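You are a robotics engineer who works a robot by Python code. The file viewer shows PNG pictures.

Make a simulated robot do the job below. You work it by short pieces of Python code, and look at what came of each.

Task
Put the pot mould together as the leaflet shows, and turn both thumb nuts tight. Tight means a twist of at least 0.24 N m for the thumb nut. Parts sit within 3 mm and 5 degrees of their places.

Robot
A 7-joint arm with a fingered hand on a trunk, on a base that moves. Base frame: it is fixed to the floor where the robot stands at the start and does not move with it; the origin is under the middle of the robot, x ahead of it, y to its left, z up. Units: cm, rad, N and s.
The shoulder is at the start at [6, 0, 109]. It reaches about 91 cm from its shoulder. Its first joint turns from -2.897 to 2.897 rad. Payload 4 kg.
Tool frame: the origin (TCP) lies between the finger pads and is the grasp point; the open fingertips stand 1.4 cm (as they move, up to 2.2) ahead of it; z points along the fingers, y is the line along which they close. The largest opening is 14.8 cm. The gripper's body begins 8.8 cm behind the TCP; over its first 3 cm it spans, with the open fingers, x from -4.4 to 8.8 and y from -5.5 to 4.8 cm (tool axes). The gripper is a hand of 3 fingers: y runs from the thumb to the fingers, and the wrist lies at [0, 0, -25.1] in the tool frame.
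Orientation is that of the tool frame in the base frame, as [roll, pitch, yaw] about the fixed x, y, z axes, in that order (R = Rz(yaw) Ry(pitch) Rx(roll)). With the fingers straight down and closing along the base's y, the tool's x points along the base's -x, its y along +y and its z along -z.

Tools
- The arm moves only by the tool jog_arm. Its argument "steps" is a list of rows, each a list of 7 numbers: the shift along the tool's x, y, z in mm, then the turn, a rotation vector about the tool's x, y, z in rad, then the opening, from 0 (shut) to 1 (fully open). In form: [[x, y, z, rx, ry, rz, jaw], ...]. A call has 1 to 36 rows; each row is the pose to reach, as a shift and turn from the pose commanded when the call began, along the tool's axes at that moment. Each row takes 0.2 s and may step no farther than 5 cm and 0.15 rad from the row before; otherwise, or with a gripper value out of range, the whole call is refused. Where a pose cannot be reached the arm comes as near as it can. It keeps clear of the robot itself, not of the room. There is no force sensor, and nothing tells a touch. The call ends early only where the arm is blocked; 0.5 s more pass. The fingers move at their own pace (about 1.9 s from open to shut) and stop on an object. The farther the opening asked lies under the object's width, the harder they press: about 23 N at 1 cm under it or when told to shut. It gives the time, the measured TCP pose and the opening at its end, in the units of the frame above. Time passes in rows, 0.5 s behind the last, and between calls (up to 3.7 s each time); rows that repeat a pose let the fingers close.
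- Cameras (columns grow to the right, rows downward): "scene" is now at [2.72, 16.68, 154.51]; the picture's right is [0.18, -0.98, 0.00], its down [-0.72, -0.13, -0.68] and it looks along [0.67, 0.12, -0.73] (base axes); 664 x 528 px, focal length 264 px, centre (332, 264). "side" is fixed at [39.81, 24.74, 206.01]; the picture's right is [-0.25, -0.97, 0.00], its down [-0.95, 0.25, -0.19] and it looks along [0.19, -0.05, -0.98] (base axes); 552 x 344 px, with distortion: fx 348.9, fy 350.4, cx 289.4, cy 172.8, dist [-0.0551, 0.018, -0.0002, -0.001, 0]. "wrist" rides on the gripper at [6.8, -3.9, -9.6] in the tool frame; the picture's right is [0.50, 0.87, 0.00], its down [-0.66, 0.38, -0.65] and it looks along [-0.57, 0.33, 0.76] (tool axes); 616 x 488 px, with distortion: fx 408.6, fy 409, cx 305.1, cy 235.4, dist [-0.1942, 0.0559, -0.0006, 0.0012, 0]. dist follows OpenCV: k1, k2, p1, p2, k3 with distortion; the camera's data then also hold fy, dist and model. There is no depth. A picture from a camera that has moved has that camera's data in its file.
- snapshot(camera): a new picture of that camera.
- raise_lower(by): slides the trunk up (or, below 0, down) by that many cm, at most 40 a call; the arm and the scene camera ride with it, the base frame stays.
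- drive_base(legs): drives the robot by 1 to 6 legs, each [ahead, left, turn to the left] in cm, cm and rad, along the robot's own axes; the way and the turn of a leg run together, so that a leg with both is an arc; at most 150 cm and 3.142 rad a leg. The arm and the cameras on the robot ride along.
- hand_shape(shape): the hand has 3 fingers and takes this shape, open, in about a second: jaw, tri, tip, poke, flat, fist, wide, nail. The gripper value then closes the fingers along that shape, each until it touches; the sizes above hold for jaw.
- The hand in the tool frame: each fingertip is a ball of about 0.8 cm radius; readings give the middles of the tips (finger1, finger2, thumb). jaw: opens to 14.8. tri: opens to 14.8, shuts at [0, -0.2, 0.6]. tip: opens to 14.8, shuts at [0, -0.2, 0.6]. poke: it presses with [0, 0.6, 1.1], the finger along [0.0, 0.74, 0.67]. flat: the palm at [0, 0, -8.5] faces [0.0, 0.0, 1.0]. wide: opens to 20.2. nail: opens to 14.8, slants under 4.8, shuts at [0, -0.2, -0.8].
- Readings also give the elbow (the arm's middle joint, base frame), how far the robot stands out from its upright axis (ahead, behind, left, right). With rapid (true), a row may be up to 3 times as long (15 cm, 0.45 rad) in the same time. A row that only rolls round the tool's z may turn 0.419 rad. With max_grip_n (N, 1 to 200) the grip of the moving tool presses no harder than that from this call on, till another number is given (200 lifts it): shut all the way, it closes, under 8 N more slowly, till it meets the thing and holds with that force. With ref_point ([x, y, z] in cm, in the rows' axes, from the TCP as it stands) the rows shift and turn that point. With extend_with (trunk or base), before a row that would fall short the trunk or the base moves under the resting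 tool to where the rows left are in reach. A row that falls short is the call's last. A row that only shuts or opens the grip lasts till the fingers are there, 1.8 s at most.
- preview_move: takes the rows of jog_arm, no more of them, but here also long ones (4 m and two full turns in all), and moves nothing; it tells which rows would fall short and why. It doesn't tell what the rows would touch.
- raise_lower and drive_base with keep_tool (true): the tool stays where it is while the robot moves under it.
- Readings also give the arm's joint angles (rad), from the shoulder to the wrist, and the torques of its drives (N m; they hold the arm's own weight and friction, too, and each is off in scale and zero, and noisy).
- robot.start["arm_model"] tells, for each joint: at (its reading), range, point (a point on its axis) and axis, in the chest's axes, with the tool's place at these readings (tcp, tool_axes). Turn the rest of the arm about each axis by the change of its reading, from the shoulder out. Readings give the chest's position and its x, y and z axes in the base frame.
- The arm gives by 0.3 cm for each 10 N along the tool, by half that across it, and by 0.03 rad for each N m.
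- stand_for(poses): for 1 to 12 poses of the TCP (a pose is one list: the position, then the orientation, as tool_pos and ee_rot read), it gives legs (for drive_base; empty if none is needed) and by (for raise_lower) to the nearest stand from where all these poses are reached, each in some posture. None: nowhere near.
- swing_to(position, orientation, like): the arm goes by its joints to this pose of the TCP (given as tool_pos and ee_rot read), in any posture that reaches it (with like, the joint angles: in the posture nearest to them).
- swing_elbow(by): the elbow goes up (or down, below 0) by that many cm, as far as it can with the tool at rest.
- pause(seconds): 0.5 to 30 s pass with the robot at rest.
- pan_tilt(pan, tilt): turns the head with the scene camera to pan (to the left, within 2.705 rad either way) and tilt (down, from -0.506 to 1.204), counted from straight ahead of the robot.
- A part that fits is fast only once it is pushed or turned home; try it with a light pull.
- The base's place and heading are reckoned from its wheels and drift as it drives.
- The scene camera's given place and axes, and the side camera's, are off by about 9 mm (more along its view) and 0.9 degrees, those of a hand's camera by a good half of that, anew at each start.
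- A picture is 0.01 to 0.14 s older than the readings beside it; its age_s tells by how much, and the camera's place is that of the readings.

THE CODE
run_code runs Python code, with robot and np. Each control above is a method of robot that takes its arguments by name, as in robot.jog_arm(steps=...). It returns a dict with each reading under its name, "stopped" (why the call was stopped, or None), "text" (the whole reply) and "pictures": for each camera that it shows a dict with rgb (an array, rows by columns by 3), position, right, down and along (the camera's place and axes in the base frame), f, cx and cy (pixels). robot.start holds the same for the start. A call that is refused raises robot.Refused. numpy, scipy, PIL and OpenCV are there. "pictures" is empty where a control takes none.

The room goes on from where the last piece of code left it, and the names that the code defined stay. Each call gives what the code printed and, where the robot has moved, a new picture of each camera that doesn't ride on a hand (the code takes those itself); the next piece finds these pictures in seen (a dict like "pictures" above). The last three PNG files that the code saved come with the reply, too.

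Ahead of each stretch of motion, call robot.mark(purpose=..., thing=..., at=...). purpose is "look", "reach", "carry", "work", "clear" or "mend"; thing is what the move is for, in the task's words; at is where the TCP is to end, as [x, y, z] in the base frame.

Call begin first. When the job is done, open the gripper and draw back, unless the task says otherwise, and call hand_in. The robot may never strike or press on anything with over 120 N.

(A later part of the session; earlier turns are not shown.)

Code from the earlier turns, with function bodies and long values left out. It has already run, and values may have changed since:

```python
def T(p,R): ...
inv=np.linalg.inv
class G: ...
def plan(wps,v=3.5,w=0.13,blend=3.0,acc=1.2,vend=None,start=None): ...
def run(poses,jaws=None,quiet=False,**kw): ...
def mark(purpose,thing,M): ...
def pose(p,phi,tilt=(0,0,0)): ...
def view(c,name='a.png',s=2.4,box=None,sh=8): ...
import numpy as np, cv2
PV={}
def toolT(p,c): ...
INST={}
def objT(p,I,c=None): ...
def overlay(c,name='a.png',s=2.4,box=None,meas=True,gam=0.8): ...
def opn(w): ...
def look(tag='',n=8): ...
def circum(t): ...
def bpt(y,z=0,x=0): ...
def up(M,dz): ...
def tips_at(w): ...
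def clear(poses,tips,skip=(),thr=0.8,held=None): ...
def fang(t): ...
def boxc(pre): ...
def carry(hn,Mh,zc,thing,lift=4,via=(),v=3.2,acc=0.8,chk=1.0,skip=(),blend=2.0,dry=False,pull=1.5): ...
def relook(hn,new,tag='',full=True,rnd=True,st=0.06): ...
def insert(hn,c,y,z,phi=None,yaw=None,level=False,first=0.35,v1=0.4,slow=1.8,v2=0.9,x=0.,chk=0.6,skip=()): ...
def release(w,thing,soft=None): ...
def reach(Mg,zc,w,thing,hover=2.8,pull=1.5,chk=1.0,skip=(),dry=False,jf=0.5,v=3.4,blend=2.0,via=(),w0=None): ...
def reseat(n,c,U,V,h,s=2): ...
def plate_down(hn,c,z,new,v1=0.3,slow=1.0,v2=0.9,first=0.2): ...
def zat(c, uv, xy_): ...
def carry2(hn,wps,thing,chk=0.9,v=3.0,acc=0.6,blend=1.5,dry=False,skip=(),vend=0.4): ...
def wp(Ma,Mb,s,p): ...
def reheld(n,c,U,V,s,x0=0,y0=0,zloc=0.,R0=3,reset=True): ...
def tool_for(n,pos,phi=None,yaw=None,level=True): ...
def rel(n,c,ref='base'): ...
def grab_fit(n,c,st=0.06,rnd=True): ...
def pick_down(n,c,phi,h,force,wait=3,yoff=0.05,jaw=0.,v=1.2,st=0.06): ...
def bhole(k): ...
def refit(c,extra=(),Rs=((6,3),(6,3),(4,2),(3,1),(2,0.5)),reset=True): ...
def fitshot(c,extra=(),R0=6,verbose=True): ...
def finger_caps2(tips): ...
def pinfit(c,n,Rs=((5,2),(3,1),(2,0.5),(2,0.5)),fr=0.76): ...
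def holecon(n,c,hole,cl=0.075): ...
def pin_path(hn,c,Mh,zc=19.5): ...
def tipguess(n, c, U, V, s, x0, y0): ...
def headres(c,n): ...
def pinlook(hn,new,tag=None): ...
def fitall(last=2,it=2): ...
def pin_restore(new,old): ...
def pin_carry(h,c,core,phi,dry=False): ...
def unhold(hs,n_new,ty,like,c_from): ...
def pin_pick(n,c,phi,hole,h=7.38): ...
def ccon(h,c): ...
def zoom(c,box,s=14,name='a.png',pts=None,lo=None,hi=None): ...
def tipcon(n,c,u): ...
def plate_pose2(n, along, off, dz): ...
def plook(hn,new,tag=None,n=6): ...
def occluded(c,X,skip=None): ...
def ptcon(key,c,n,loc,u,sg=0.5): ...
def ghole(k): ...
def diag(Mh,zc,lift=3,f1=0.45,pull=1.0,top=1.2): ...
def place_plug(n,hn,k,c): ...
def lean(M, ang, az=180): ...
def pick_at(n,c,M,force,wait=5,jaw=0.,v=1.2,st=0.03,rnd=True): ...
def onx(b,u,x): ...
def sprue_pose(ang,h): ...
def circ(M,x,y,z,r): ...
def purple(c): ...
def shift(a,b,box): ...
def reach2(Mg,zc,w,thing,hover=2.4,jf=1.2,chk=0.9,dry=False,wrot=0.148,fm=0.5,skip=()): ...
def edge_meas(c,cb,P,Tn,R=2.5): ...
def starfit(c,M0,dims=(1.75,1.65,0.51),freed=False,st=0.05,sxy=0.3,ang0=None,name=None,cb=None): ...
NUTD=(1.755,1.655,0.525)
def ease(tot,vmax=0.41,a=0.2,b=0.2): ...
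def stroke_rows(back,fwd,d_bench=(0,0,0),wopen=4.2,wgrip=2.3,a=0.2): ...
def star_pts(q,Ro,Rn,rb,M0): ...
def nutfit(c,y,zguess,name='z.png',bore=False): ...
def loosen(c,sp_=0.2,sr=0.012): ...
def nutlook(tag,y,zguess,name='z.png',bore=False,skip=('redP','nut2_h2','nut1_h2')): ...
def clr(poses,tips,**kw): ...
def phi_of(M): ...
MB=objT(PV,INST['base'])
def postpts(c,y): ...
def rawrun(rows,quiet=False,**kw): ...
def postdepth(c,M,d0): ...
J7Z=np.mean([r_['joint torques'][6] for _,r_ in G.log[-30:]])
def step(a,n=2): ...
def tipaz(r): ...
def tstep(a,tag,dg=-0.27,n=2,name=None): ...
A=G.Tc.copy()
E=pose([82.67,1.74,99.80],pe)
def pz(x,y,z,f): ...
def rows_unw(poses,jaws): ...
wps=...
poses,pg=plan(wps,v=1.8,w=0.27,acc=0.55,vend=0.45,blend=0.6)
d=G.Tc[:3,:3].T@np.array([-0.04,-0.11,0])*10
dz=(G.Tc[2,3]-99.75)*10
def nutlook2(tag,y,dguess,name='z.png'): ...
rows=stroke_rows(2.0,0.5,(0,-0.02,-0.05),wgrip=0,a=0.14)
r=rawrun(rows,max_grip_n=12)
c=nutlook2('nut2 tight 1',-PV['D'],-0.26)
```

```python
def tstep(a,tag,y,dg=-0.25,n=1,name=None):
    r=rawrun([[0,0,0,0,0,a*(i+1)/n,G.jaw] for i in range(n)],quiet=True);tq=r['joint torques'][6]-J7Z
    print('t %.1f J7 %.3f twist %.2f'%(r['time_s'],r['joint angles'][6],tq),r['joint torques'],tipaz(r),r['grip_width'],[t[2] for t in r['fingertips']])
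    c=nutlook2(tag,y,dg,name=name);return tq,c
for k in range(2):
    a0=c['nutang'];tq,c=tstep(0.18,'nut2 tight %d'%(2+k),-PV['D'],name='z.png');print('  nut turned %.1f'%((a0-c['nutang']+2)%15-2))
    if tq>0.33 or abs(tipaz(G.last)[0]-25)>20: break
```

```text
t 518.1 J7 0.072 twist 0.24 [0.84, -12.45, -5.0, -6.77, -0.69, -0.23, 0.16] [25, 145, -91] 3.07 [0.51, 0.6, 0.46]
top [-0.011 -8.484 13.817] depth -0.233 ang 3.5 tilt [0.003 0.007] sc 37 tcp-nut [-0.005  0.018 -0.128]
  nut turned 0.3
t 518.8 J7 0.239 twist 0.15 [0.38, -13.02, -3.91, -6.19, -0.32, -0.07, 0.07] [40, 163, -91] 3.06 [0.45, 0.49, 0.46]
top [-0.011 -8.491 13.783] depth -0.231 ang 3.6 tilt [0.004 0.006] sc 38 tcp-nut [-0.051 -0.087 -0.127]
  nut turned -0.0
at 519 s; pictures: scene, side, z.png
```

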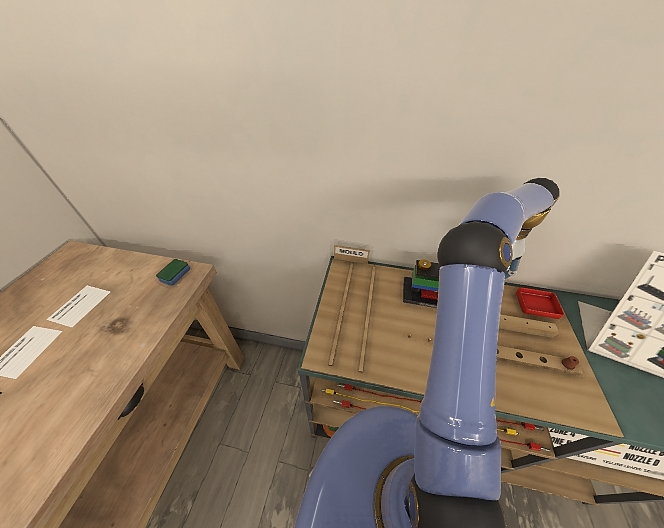

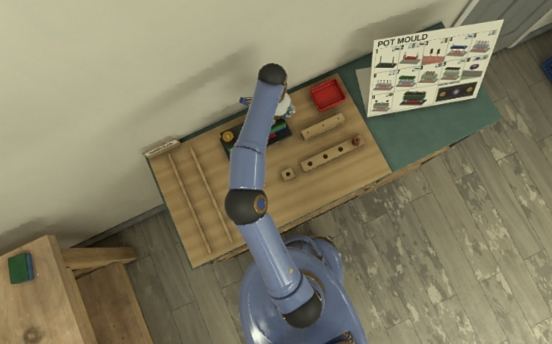

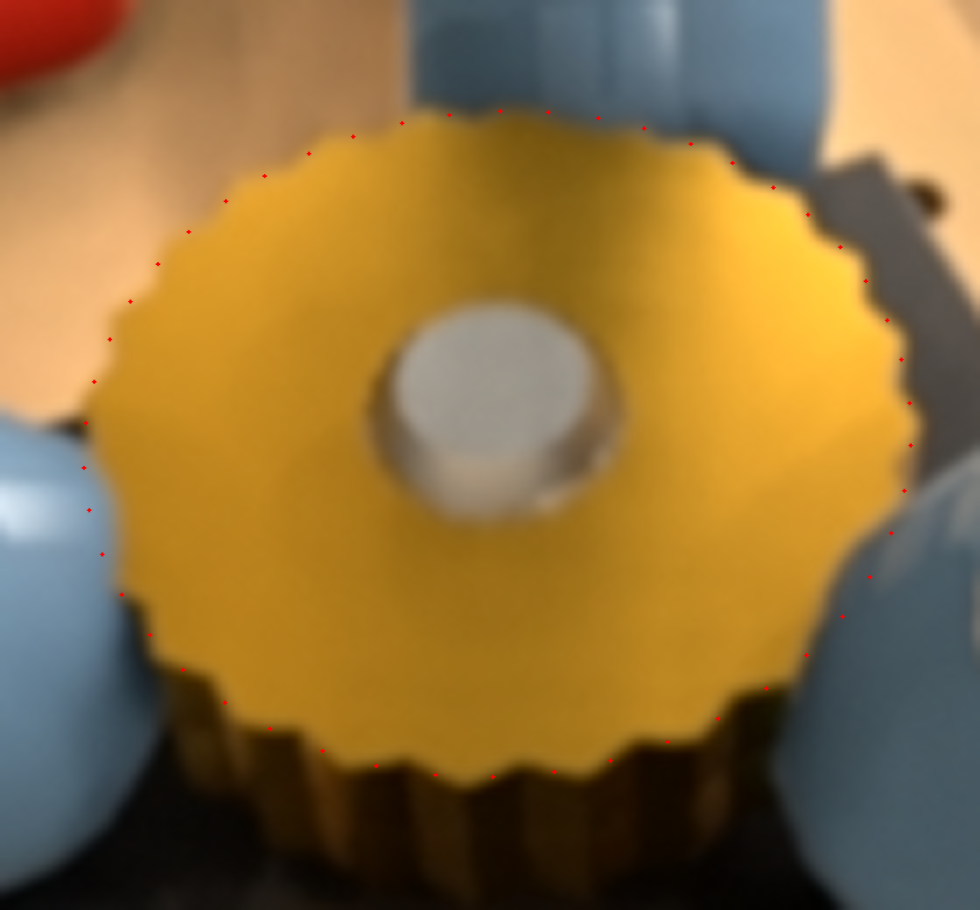

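```python
rows=[[0,0,0,0,0,0,opn(4.0)],[0,0,0,0,0,0,0.],[0,0,0,0,0,0,0.],[0,0,0,0,0,0.14,0.],[0,0,0,0,0,0.34,0.]]
a0=c['nutang'];r=rawrun(rows,max_grip_n=15);print('twist',r['joint torques'][6]-J7Z,tipaz(r))
c=nutlook2('nut2 tight 4',-PV['D'],-0.24);print('  nut turned %.1f'%((a0-c['nutang']+2)%15-2))
```

```text
t 521.9 pos [82.74  1.85 99.76] err [0.11 0.24 0.06] [0.002 0.    0.009] w 2.96 tips [[1.95, 0.75, 0.5], [-1.73, 1.36, 0.57], [-0.02, -2.14, 0.61]] stop None
   J [-0.126, 0.92, -0.942, 1.145, 0.714, 1.395, 0.564] tq [1.34, -14.33, -6.04, -6.48, -1.12, 0.31, 0.07] out 68.2
twist 0.149 [21, 142, -91]
top [-0.015 -8.507 13.782] depth -0.230 ang 3.8 tilt [-0.005 -0.001] sc 38 tcp-nut [ 0.015  0.016 -0.132]
  nut turned -0.2
at 522 s; pictures: scene, side, z.png
```

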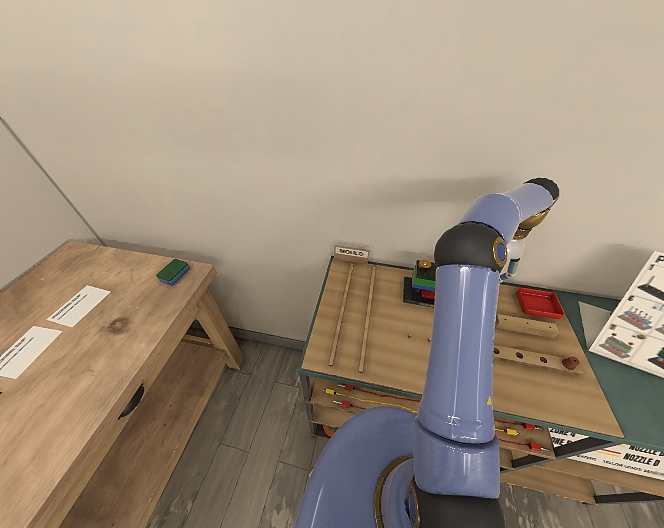

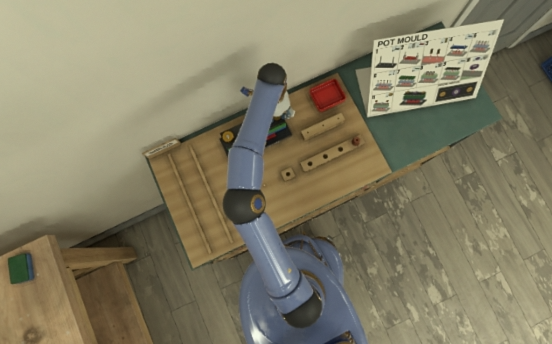

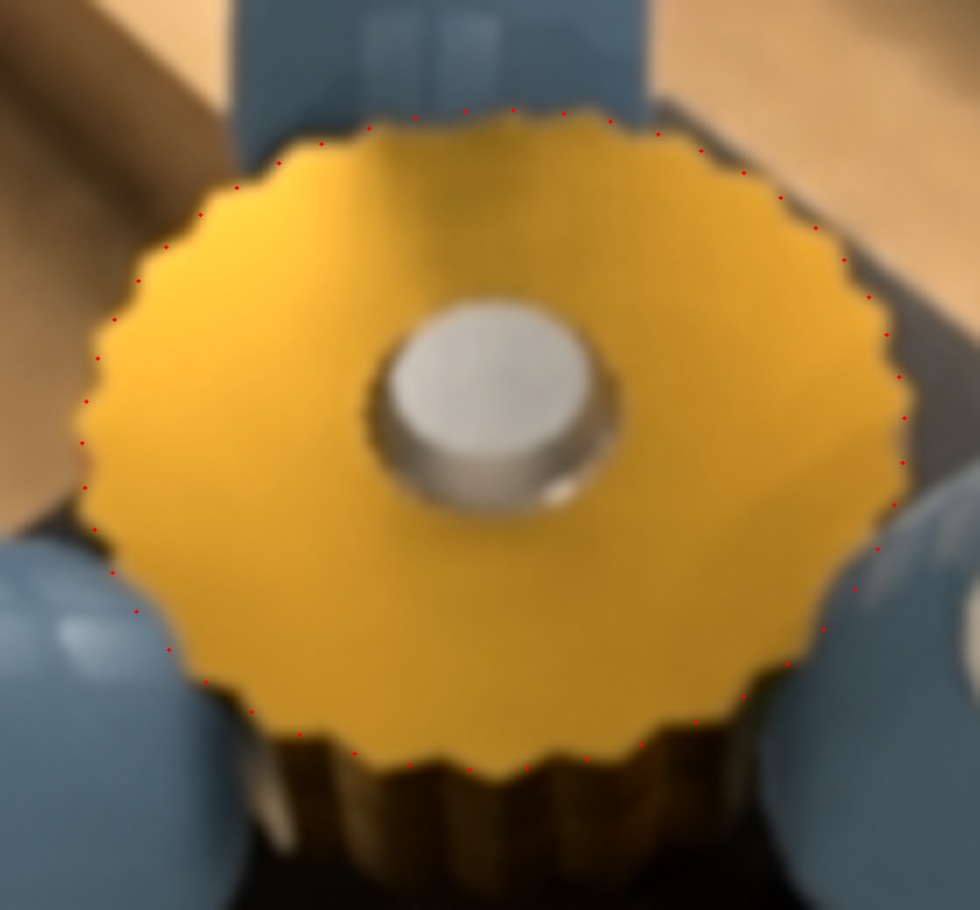

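```python
for k in range(3):
    a0=c['nutang'];tq,c=tstep(0.09,'nut2 tight %d'%(5+k),-PV['D'],dg=-0.235,name='z.png');print('  nut turned %.1f'%((a0-c['nutang']+2)%15-2))
    if tq>0.29 or tipaz(G.last)[0]>32: break
```

```text
t 522.6 J7 0.648 twist 0.22 [0.47, -14.57, -5.27, -6.04, -0.69, 0.75, 0.14] [45, 143, -90] 2.96 [0.44, 0.51, 0.6]
top [-0.005 -8.497 13.795] depth -0.228 ang 3.7 tilt [-0.    -0.006] sc 38 tcp-nut [-0.006 -0.167 -0.108]
  nut turned 0.1
at 523 s; pictures: scene, side, z.png
```

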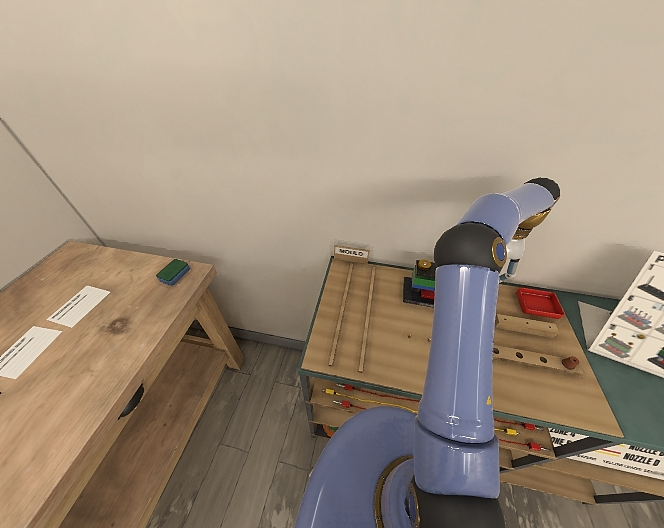

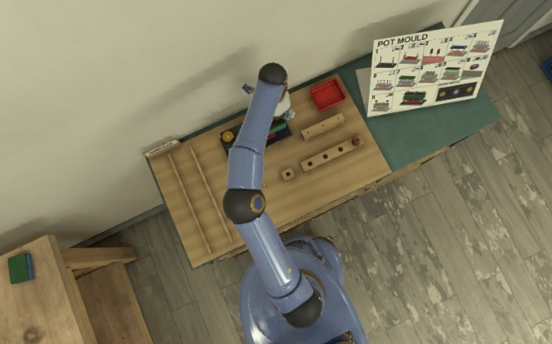

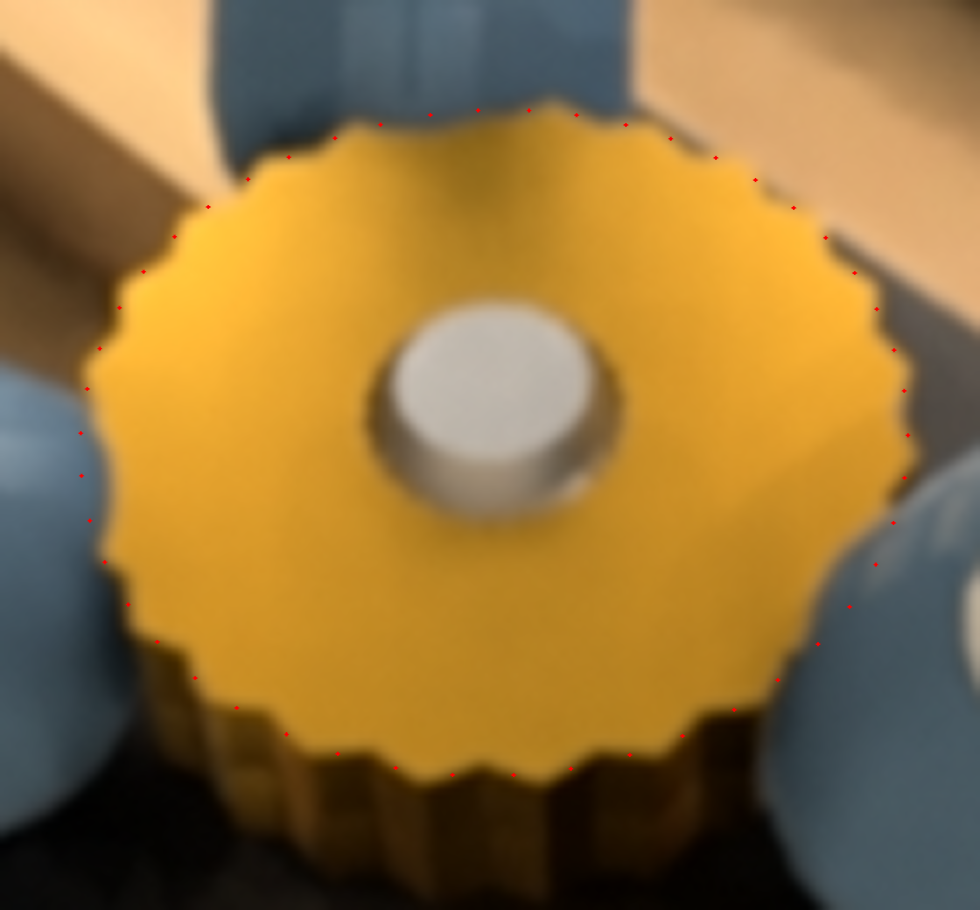

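```python
rows=[[0,0,0,0,0,0,opn(4.0)],[0,0,0,0,0,-0.14,opn(4.0)],[0,0,0,0,0,-0.3,opn(4.0)],[0,0,0,0,0,-0.3,0.],[0,0,0,0,0,-0.3,0.],[0,0,0,0,0,-0.3,0.],[0,0,0,0,0,-0.16,0.],[0,0,0,0,0,0.02,0.]]
a0=c['nutang'];r=rawrun(rows,max_grip_n=200);print('twist',r['joint torques'][6]-J7Z,tipaz(r))
c=nutlook2('nut2 tight 6',-PV['D'],-0.235);print('  nut turned %.1f'%((a0-c['nutang']+2)%15-2));view(c,'ov.png',2)
```

```text
t 526.3 pos [82.79  1.78 99.74] err [0.16 0.17 0.04] [-0.004 -0.001  0.005] w 2.95 tips [[2.12, 0.63, 0.47], [-1.47, 1.38, 0.42], [-0.02, -2.22, 0.61]] stop None
   J [-0.133, 0.929, -0.965, 1.143, 0.73, 1.403, 0.668] tq [1.09, -12.87, -5.52, -6.89, -0.7, -0.55, 0.07] out 68.8
twist 0.149 [17, 137, -91]
top [-0.014 -8.496 13.785] depth -0.230 ang 3.8 tilt [-0.005 -0.007] sc 34 tcp-nut [-0.072 -0.083 -0.048]
  nut turned -0.0
at 526 s; pictures: scene, side, z.png, ov.png
```

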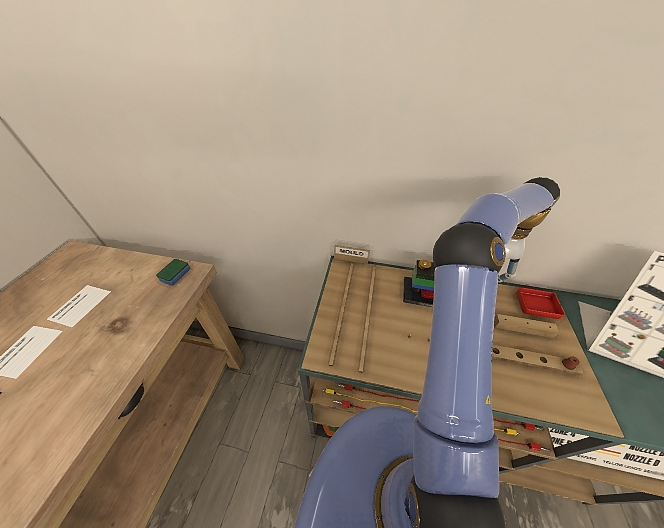

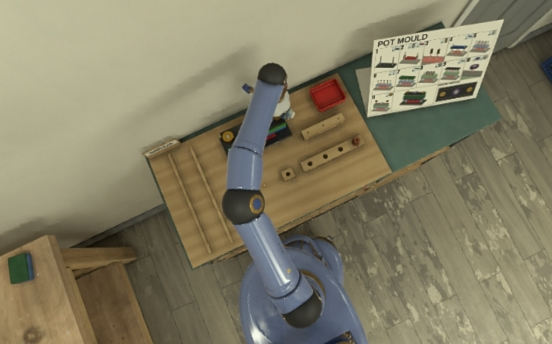

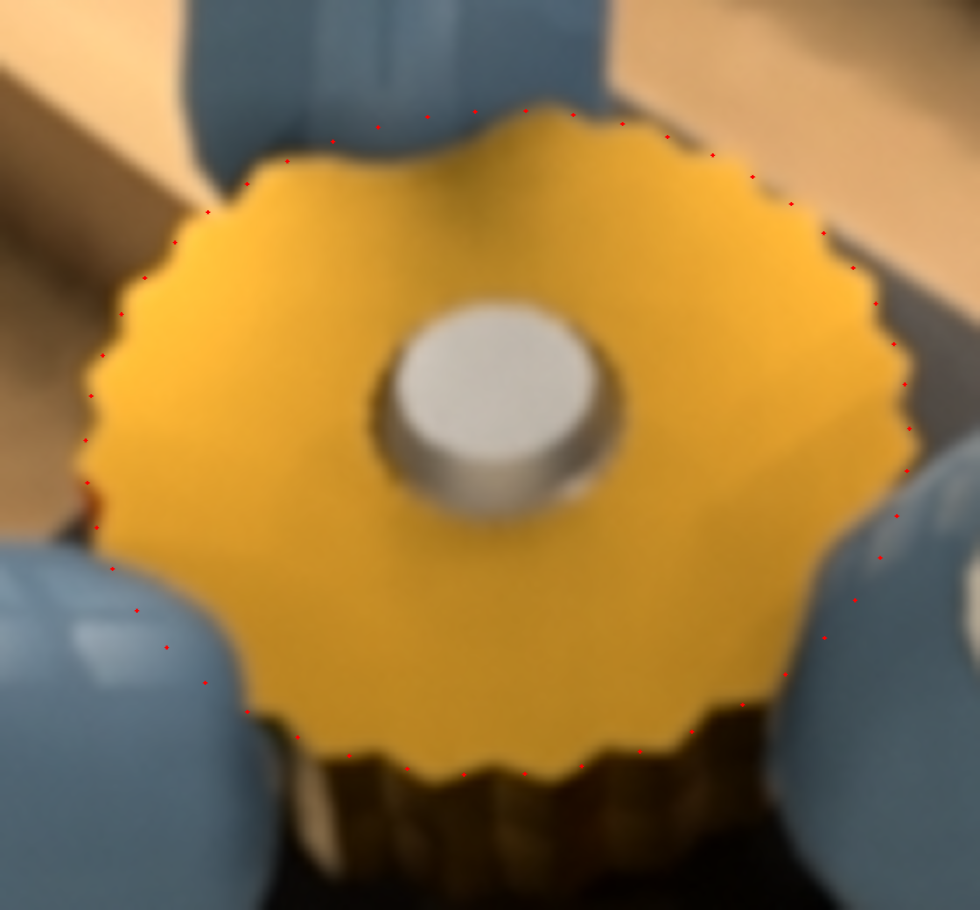

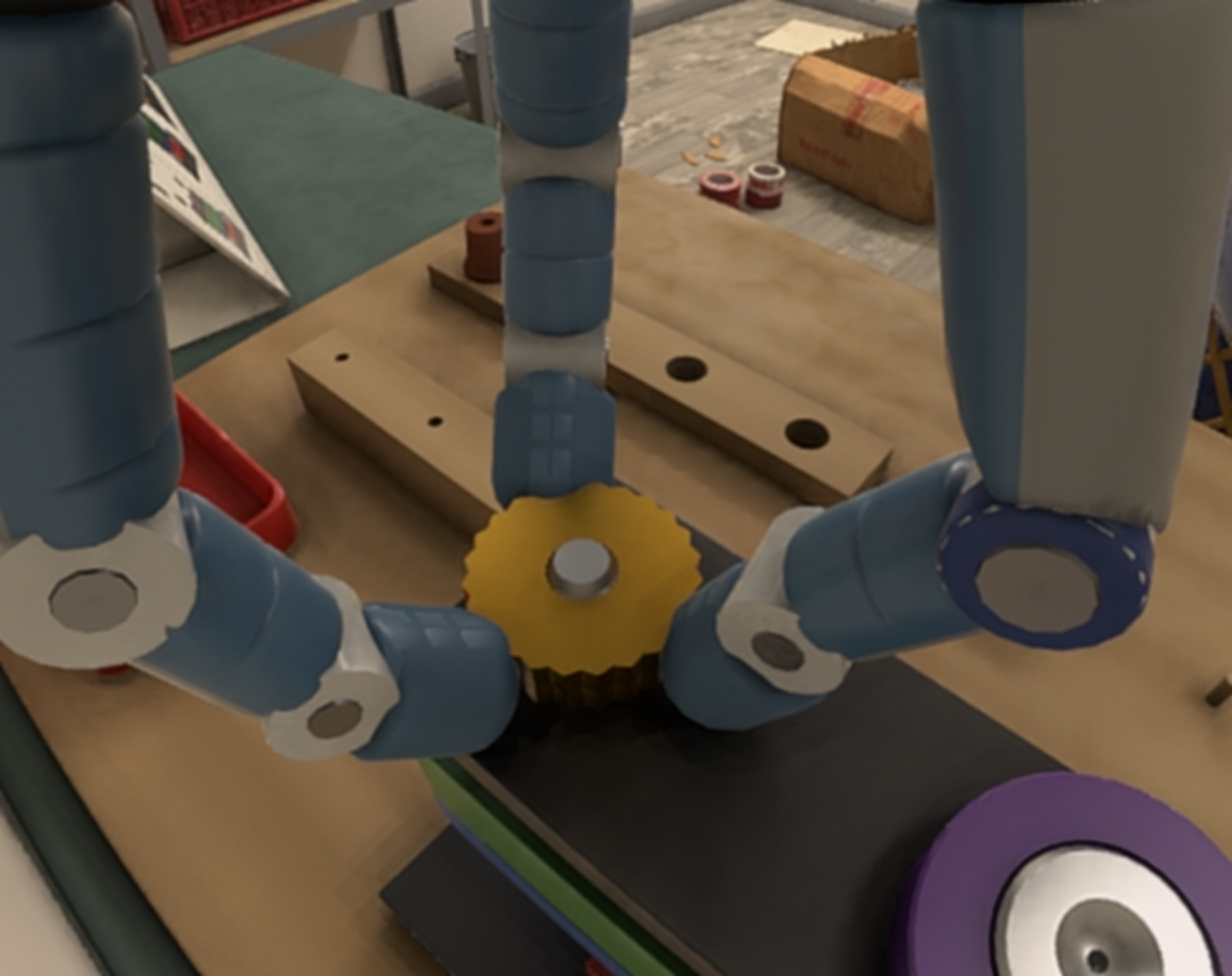

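```python
for k in range(3):
    a0=c['nutang'];tq,c=tstep(0.12,'nut2 tight %d'%(7+k),-PV['D'],dg=-0.235,name='z.png');print('  nut turned %.1f'%((a0-c['nutang']+2)%15-2))
    az=tipaz(G.last)
    if tq>0.29 or abs(az[0]-30)>30 or abs(az[1]%360-150)>30: break
view(c,'ov.png',2)
```

```text
t 526.9 J7 0.775 twist 0.29 [0.71, -13.55, -5.18, -5.81, -0.45, 0.17, 0.21] [30, 137, -89] 2.99 [0.61, 0.42, 0.57]
top [-0.026 -8.514 13.8  ] depth -0.235 ang 3.3 tilt [0.002 0.001] sc 32 tcp-nut [-0.031 -0.132 -0.001]
  nut turned 0.5
t 527.4 J7 0.888 twist 0.33 [0.19, -13.97, -5.18, -7.08, -0.04, -1.0, 0.25] [24, 157, -89] 2.93 [0.52, 0.52, 0.57]
top [-0.028 -8.516 13.768] depth -0.230 ang 3.4 tilt [0.005 0.004] sc 34 tcp-nut [-0.126 -0.107  0.056]
  nut turned -0.1
at 527 s; pictures: scene, side, z.png, ov.png
```

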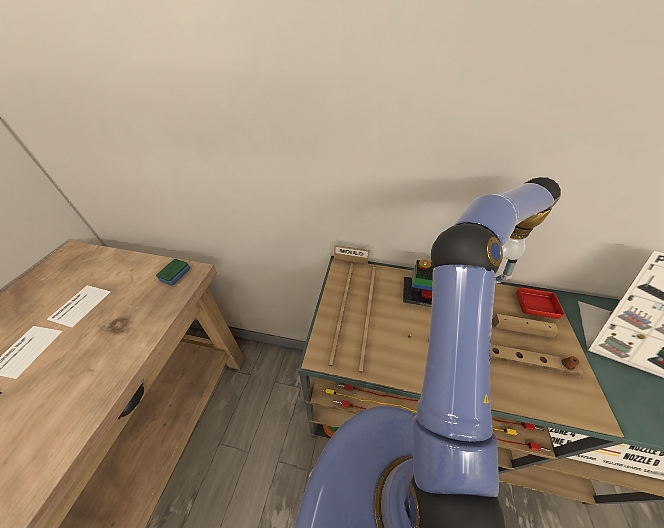

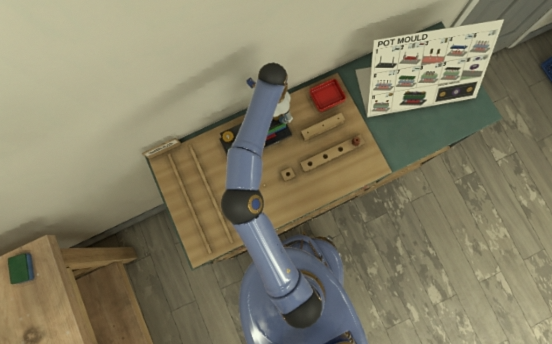

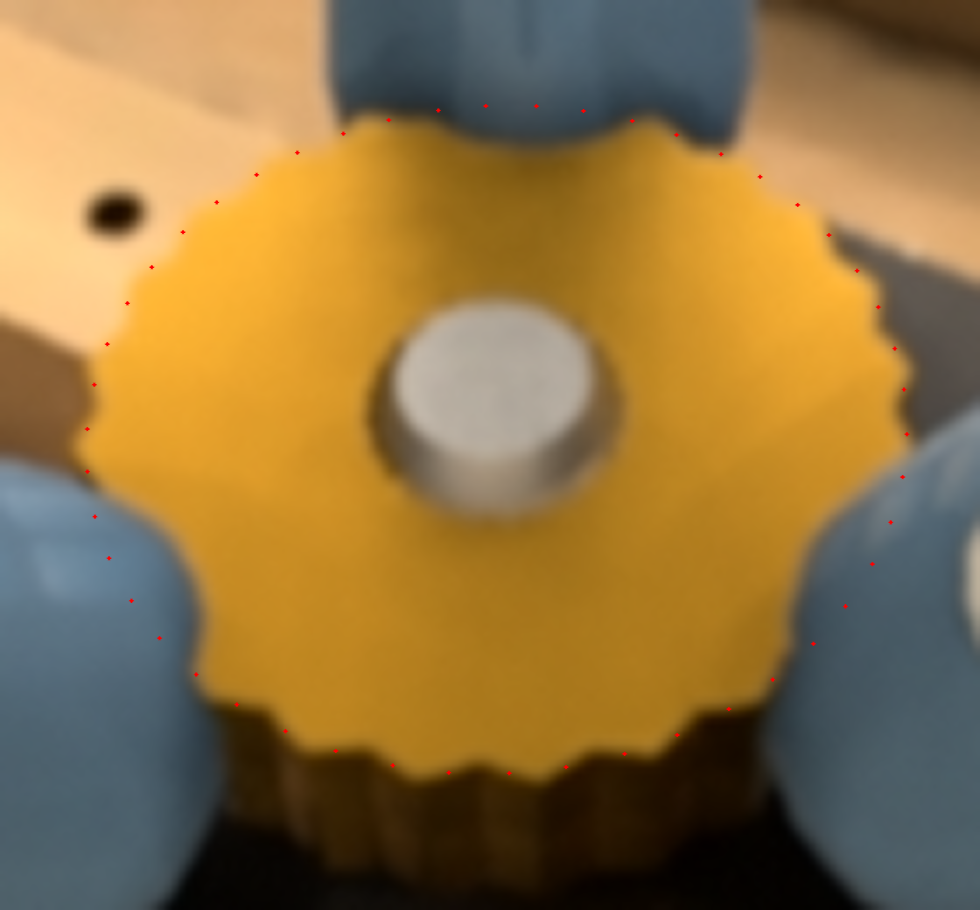

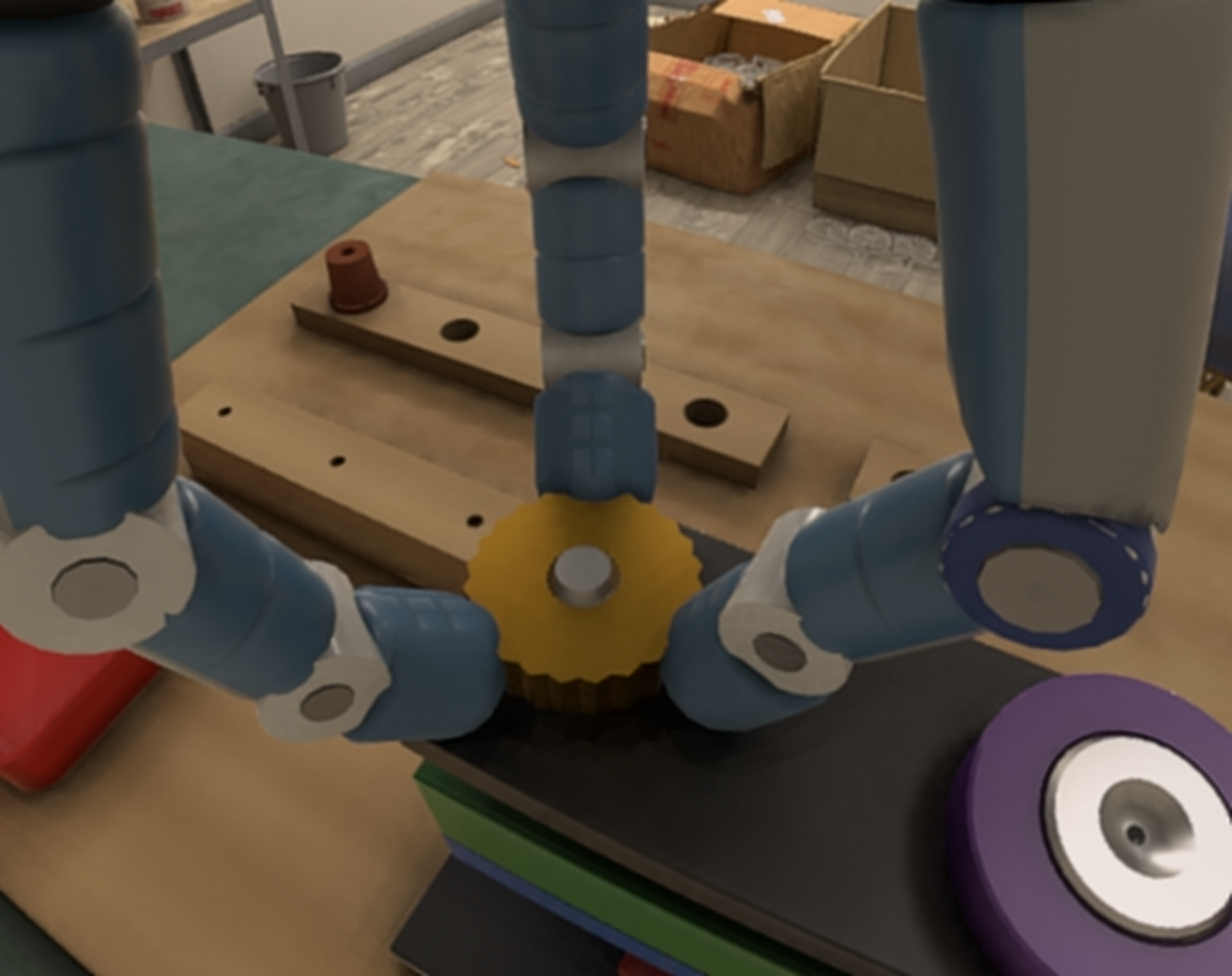

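```python
release(4.4,'thumb nut');print(G.last['grip_width'],G.last['joint torques'])
A=G.Tc.copy();p0=phi_of(A);p0=p0-360 if p0>-100 else p0;print(p0,A[:3,3]);pe=-140
E=pose([82.89,18.68,99.70],pe)
wps=[pz(A[0,3],A[1,3],102.1,0.04),pz(82.65,3.6,102.8,0.17),pz(82.8,16.8,102.9,0.85),pz(82.89,18.68,102.3,0.98),pz(82.89,18.68,101.5,1.0),E]
poses,pg=plan(wps,v=2.6,w=0.14,acc=0.6,vend=0.35,blend=0.6)
print(np.array([[*p[:3,3],phi_of(p)] for p in poses]).round(2))
clear([A]+poses,tips_at(4.4),thr=0.7)
```

```text
4.42 [-0.52, -13.44, -4.42, -6.48, -0.12, -0.2, -0.12]
-184.04790702798346 [82.63  1.61 99.7 ]
[[  82.63    1.61  100.26 -183.64]
 [  82.63    1.61  101.38 -182.81]
 [  82.64    2.63  102.46 -179.34]
 [  82.66    4.83  102.81 -173.77]
 [  82.69    7.26  102.83 -168.26]
 [  82.72    9.68  102.85 -162.76]
 [  82.75   12.11  102.86 -157.25]
 [  82.77   14.4   102.88 -152.06]
 [  82.8    16.36  102.89 -147.61]
 [  82.85   17.94  102.53 -143.12]
 [  82.89   18.68  101.66 -140.18]
 [  82.89   18.68  100.68 -140.  ]
 [  82.89   18.68  100.03 -140.  ]
 [  82.89   18.68   99.7  -140.  ]]
clear {'f1tip-topP': '0.19@0%', 'f1tip-nutR': '0.56@3%', 'f1tip-nutL': '0.31@95%', 'f1-nutL': '0.46@97%', 'f2tip-topP': '0.16@0%', 'thtip-topP': '0.19@0%', 'thtip-nutR': '0.18@0%', 'thtip-nutL': '0.43@97%', 'th-nutR': '0.33@0%', 'th-nutL': '0.58@97%'}
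at 530 s; pictures: scene, side
```

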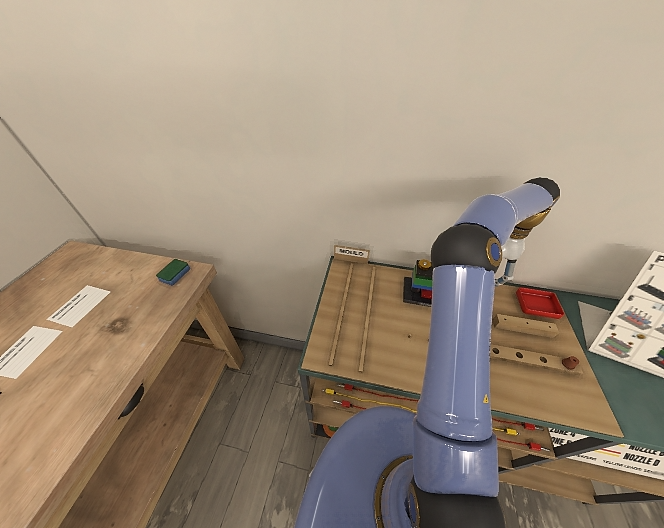

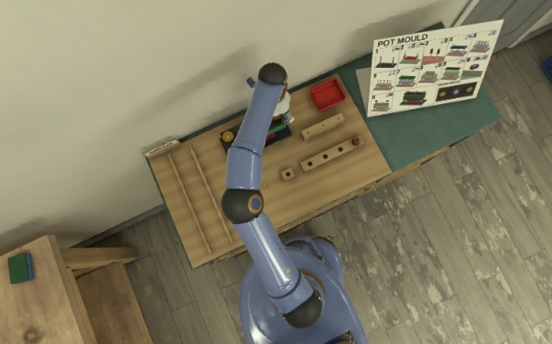

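```python
ps=poses[:11]+[up(E,1.55),up(E,0.85),up(E,0.3),E]
mark('reach','thumb nut',E);run(ps)
c=nutlook2('nut1 check 0',PV['D'],-0.27,name=None)
d=c['nutM'][:3,3]-toolT(PV,c)[:3,3];assert np.hypot(d[0],d[1])<0.25
mark('work','thumb nut',E)
rows=[[0,0,0,0,0,t,0.] for t in (0,0,0,0.14,0.3,0.44)]
a0=c['nutang'];r=rawrun(rows,max_grip_n=200);print('twist',r['joint torques'][6]-J7Z,tipaz(r))
c=nutlook2('nut1 check 1',PV['D'],-0.27);print('  nut turned %.1f'%((a0-c['nutang']+2)%15-2));view(c,'ov.png',2)
```

```text
t 533.0 pos [83.01 18.67 99.66] err [ 0.12 -0.01 -0.04] [-0.004 -0.006 -0.006] w 4.42 tips [[2.61, 1.47, 0.57], [-2.6, 1.47, 0.64], [-0.07, -2.95, 0.67]] stop None
top [ 0.033  8.569 13.853] depth -0.261 ang 0.4 tilt [0.003 0.002] sc 46 tcp-nut [-0.125 -0.034 -0.117]
 t 535.1 pos [82.94 19.   99.56] err [ 0.05  0.32 -0.14] [ 0.003 -0.002  0.009] w 2.92 tips [[2.07, 0.66, 0.49], [-1.34, 1.68, 0.51], [0.01, -2.12, 0.48]] stop None
   J [-0.515, 0.848, -0.984, 1.321, 0.703, 1.33, 0.836] tq [0.0, -12.82, -5.29, -9.04, 0.15, -1.06, 0.16] out 68.5
twist 0.239 [18, 129, -90]
top [ 0.033  8.543 13.837] depth -0.268 ang 0.4 tilt [ 0.001 -0.005] sc 37 tcp-nut [-0.164  0.063 -0.15 ]
  nut turned 0.1
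at 535 s; pictures: scene, side, z.png, ov.png
```

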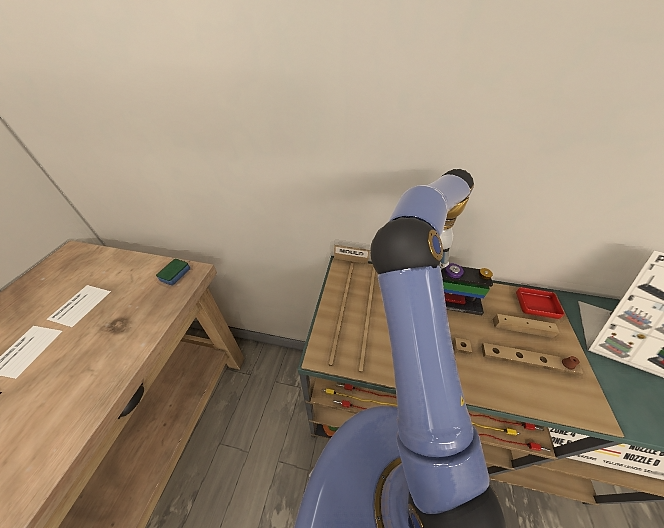

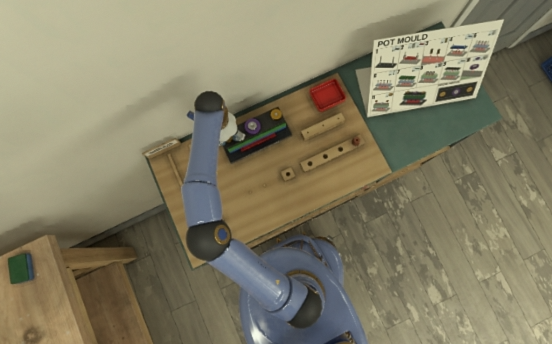

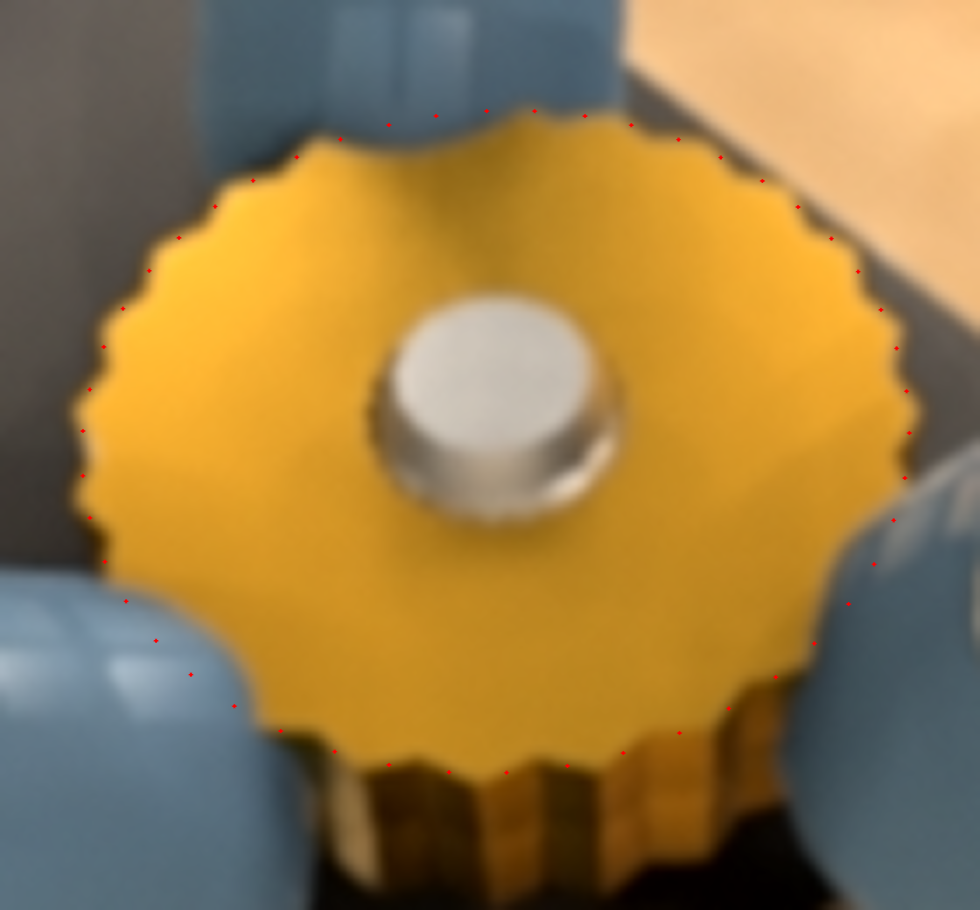

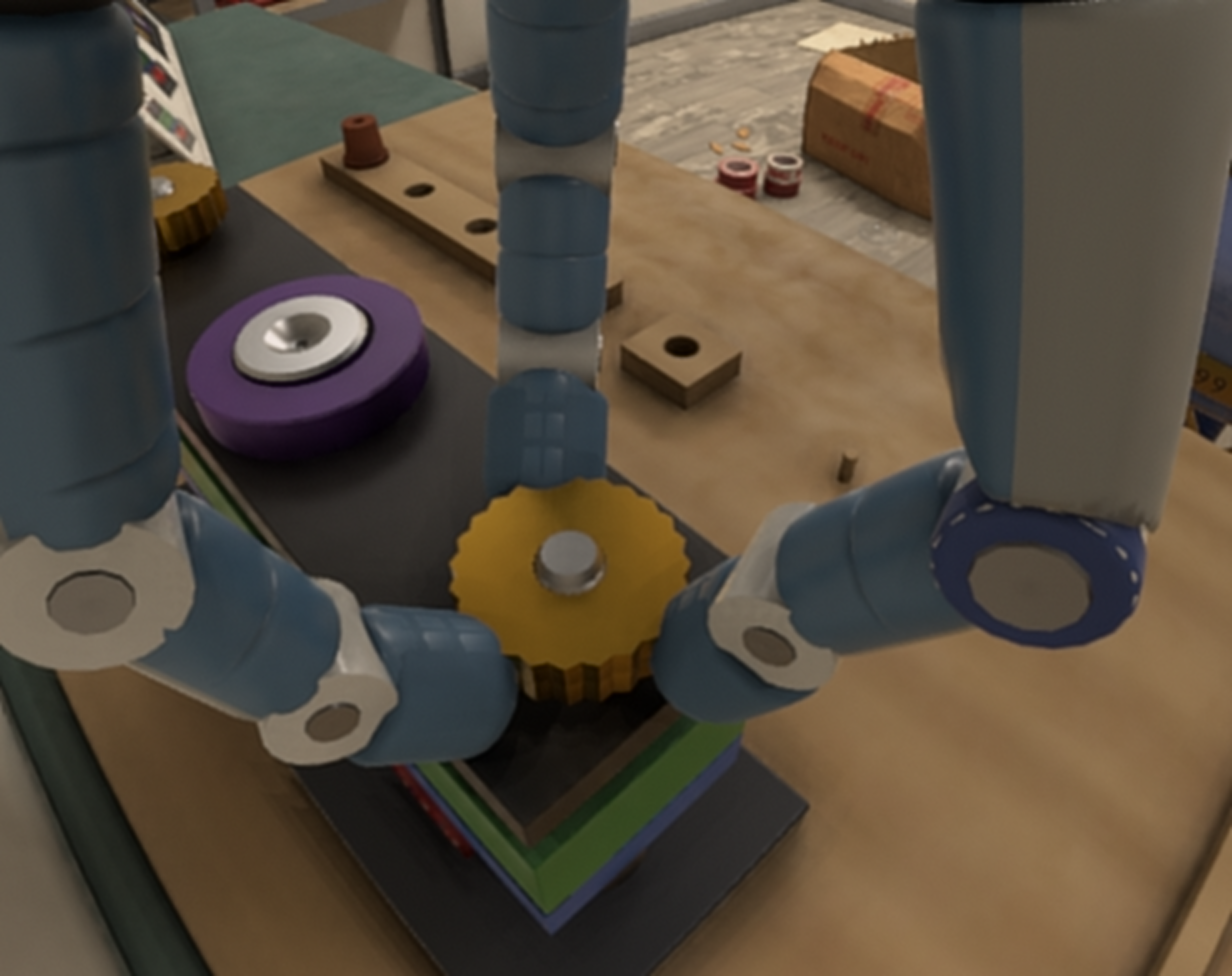

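```python
for k in range(3):
    a0=c['nutang'];tq,c=tstep(0.12,'nut1 check %d'%(2+k),PV['D'],dg=-0.27,name='z.png');print('  nut turned %.1f'%((a0-c['nutang']+2)%15-2))
    az=tipaz(G.last)
    if tq>0.295 or abs(az[0]-30)>32 or abs(az[1]%360-150)>32: break
```

```text
t 535.8 J7 0.953 twist 0.24 [0.9, -12.36, -5.74, -4.97, -1.2, 0.97, 0.16] [11, 132, -90] 2.92 [0.45, 0.53, 0.48]
top [ 0.045  8.532 13.811] depth -0.266 ang 0.5 tilt [-0.006 -0.006] sc 35 tcp-nut [ 0.139  0.076 -0.147]
  nut turned -0.2
t 536.5 J7 1.061 twist 0.18 [-1.56, -12.8, -4.21, -7.91, 0.56, -0.17, 0.1] [93, 140, -90] 2.99 [-0.25, 0.48, 0.58]
top [-0.389  8.231 13.241] depth -0.291 ang 1.9 tilt [-0.075 -0.046] sc 18 tcp-nut [0.329 0.146 0.408]
  nut turned -1.3
at 537 s; pictures: scene, side, z.png
```

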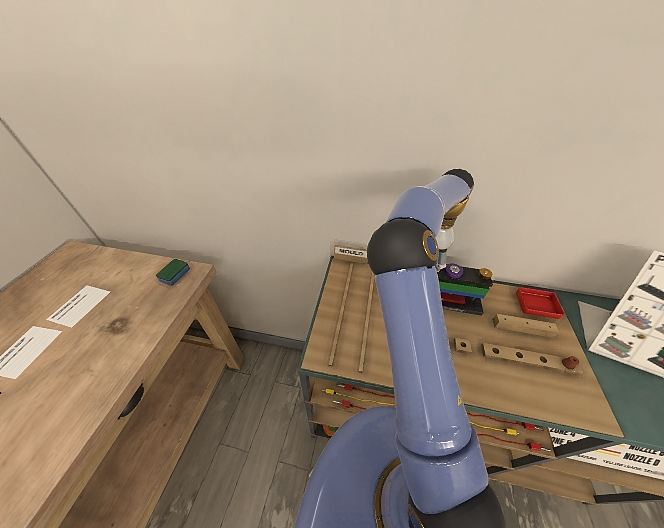

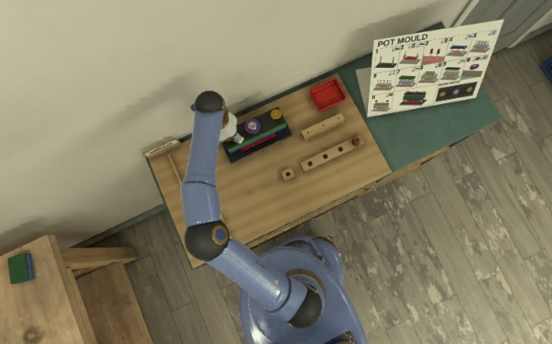

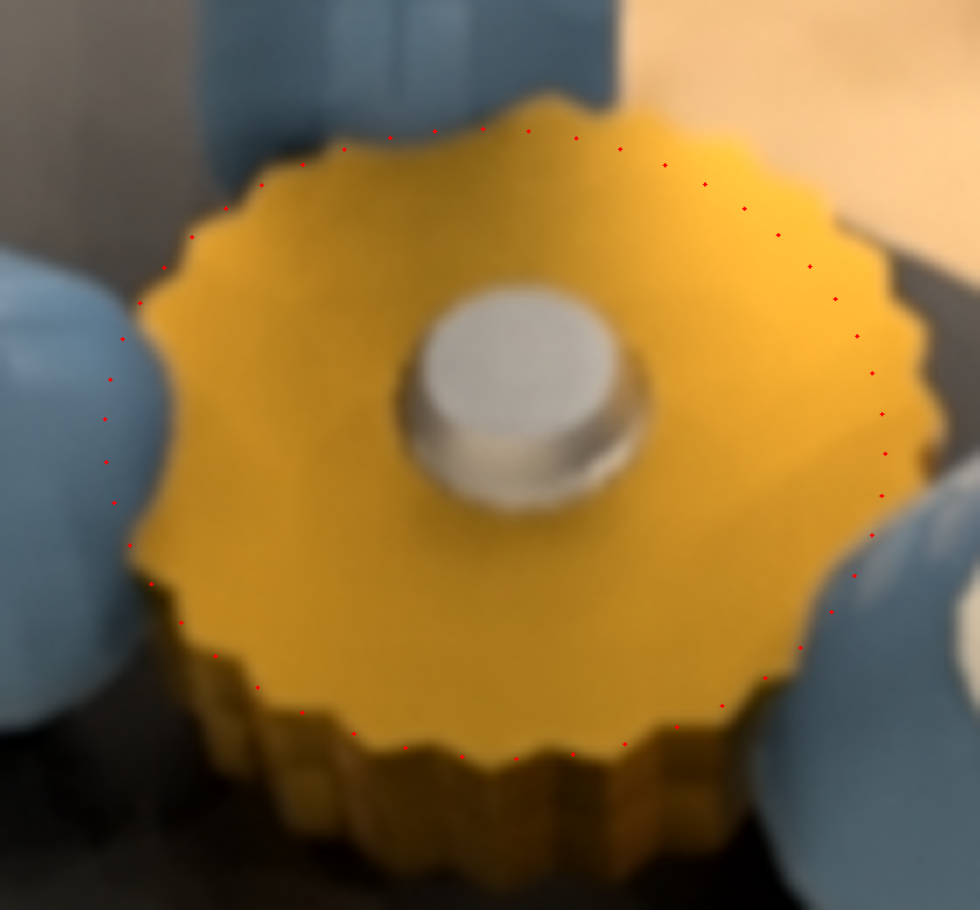

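```python
release(4.6,'thumb nut');print(G.last['grip_width'],G.last['joint torques'],G.last['fingertips'])
c=nutlook2('nut1 check released',PV['D'],-0.27);overlay(c,'ov.png',2)
```

```text
4.97 [-0.57, -12.29, -4.38, -6.65, -0.06, -0.25, -0.11] [[2.76, 1.63, 0.63], [-3.35, 2.13, 0.74], [0.04, -3.07, 0.59]]
top [ 0.037  8.514 13.804] depth -0.258 ang 14.6 tilt [-0.006 -0.003] sc 44 tcp-nut [-0.051 -0.005 -0.076]
at 538 s; pictures: scene, side, z.png, ov.png
```

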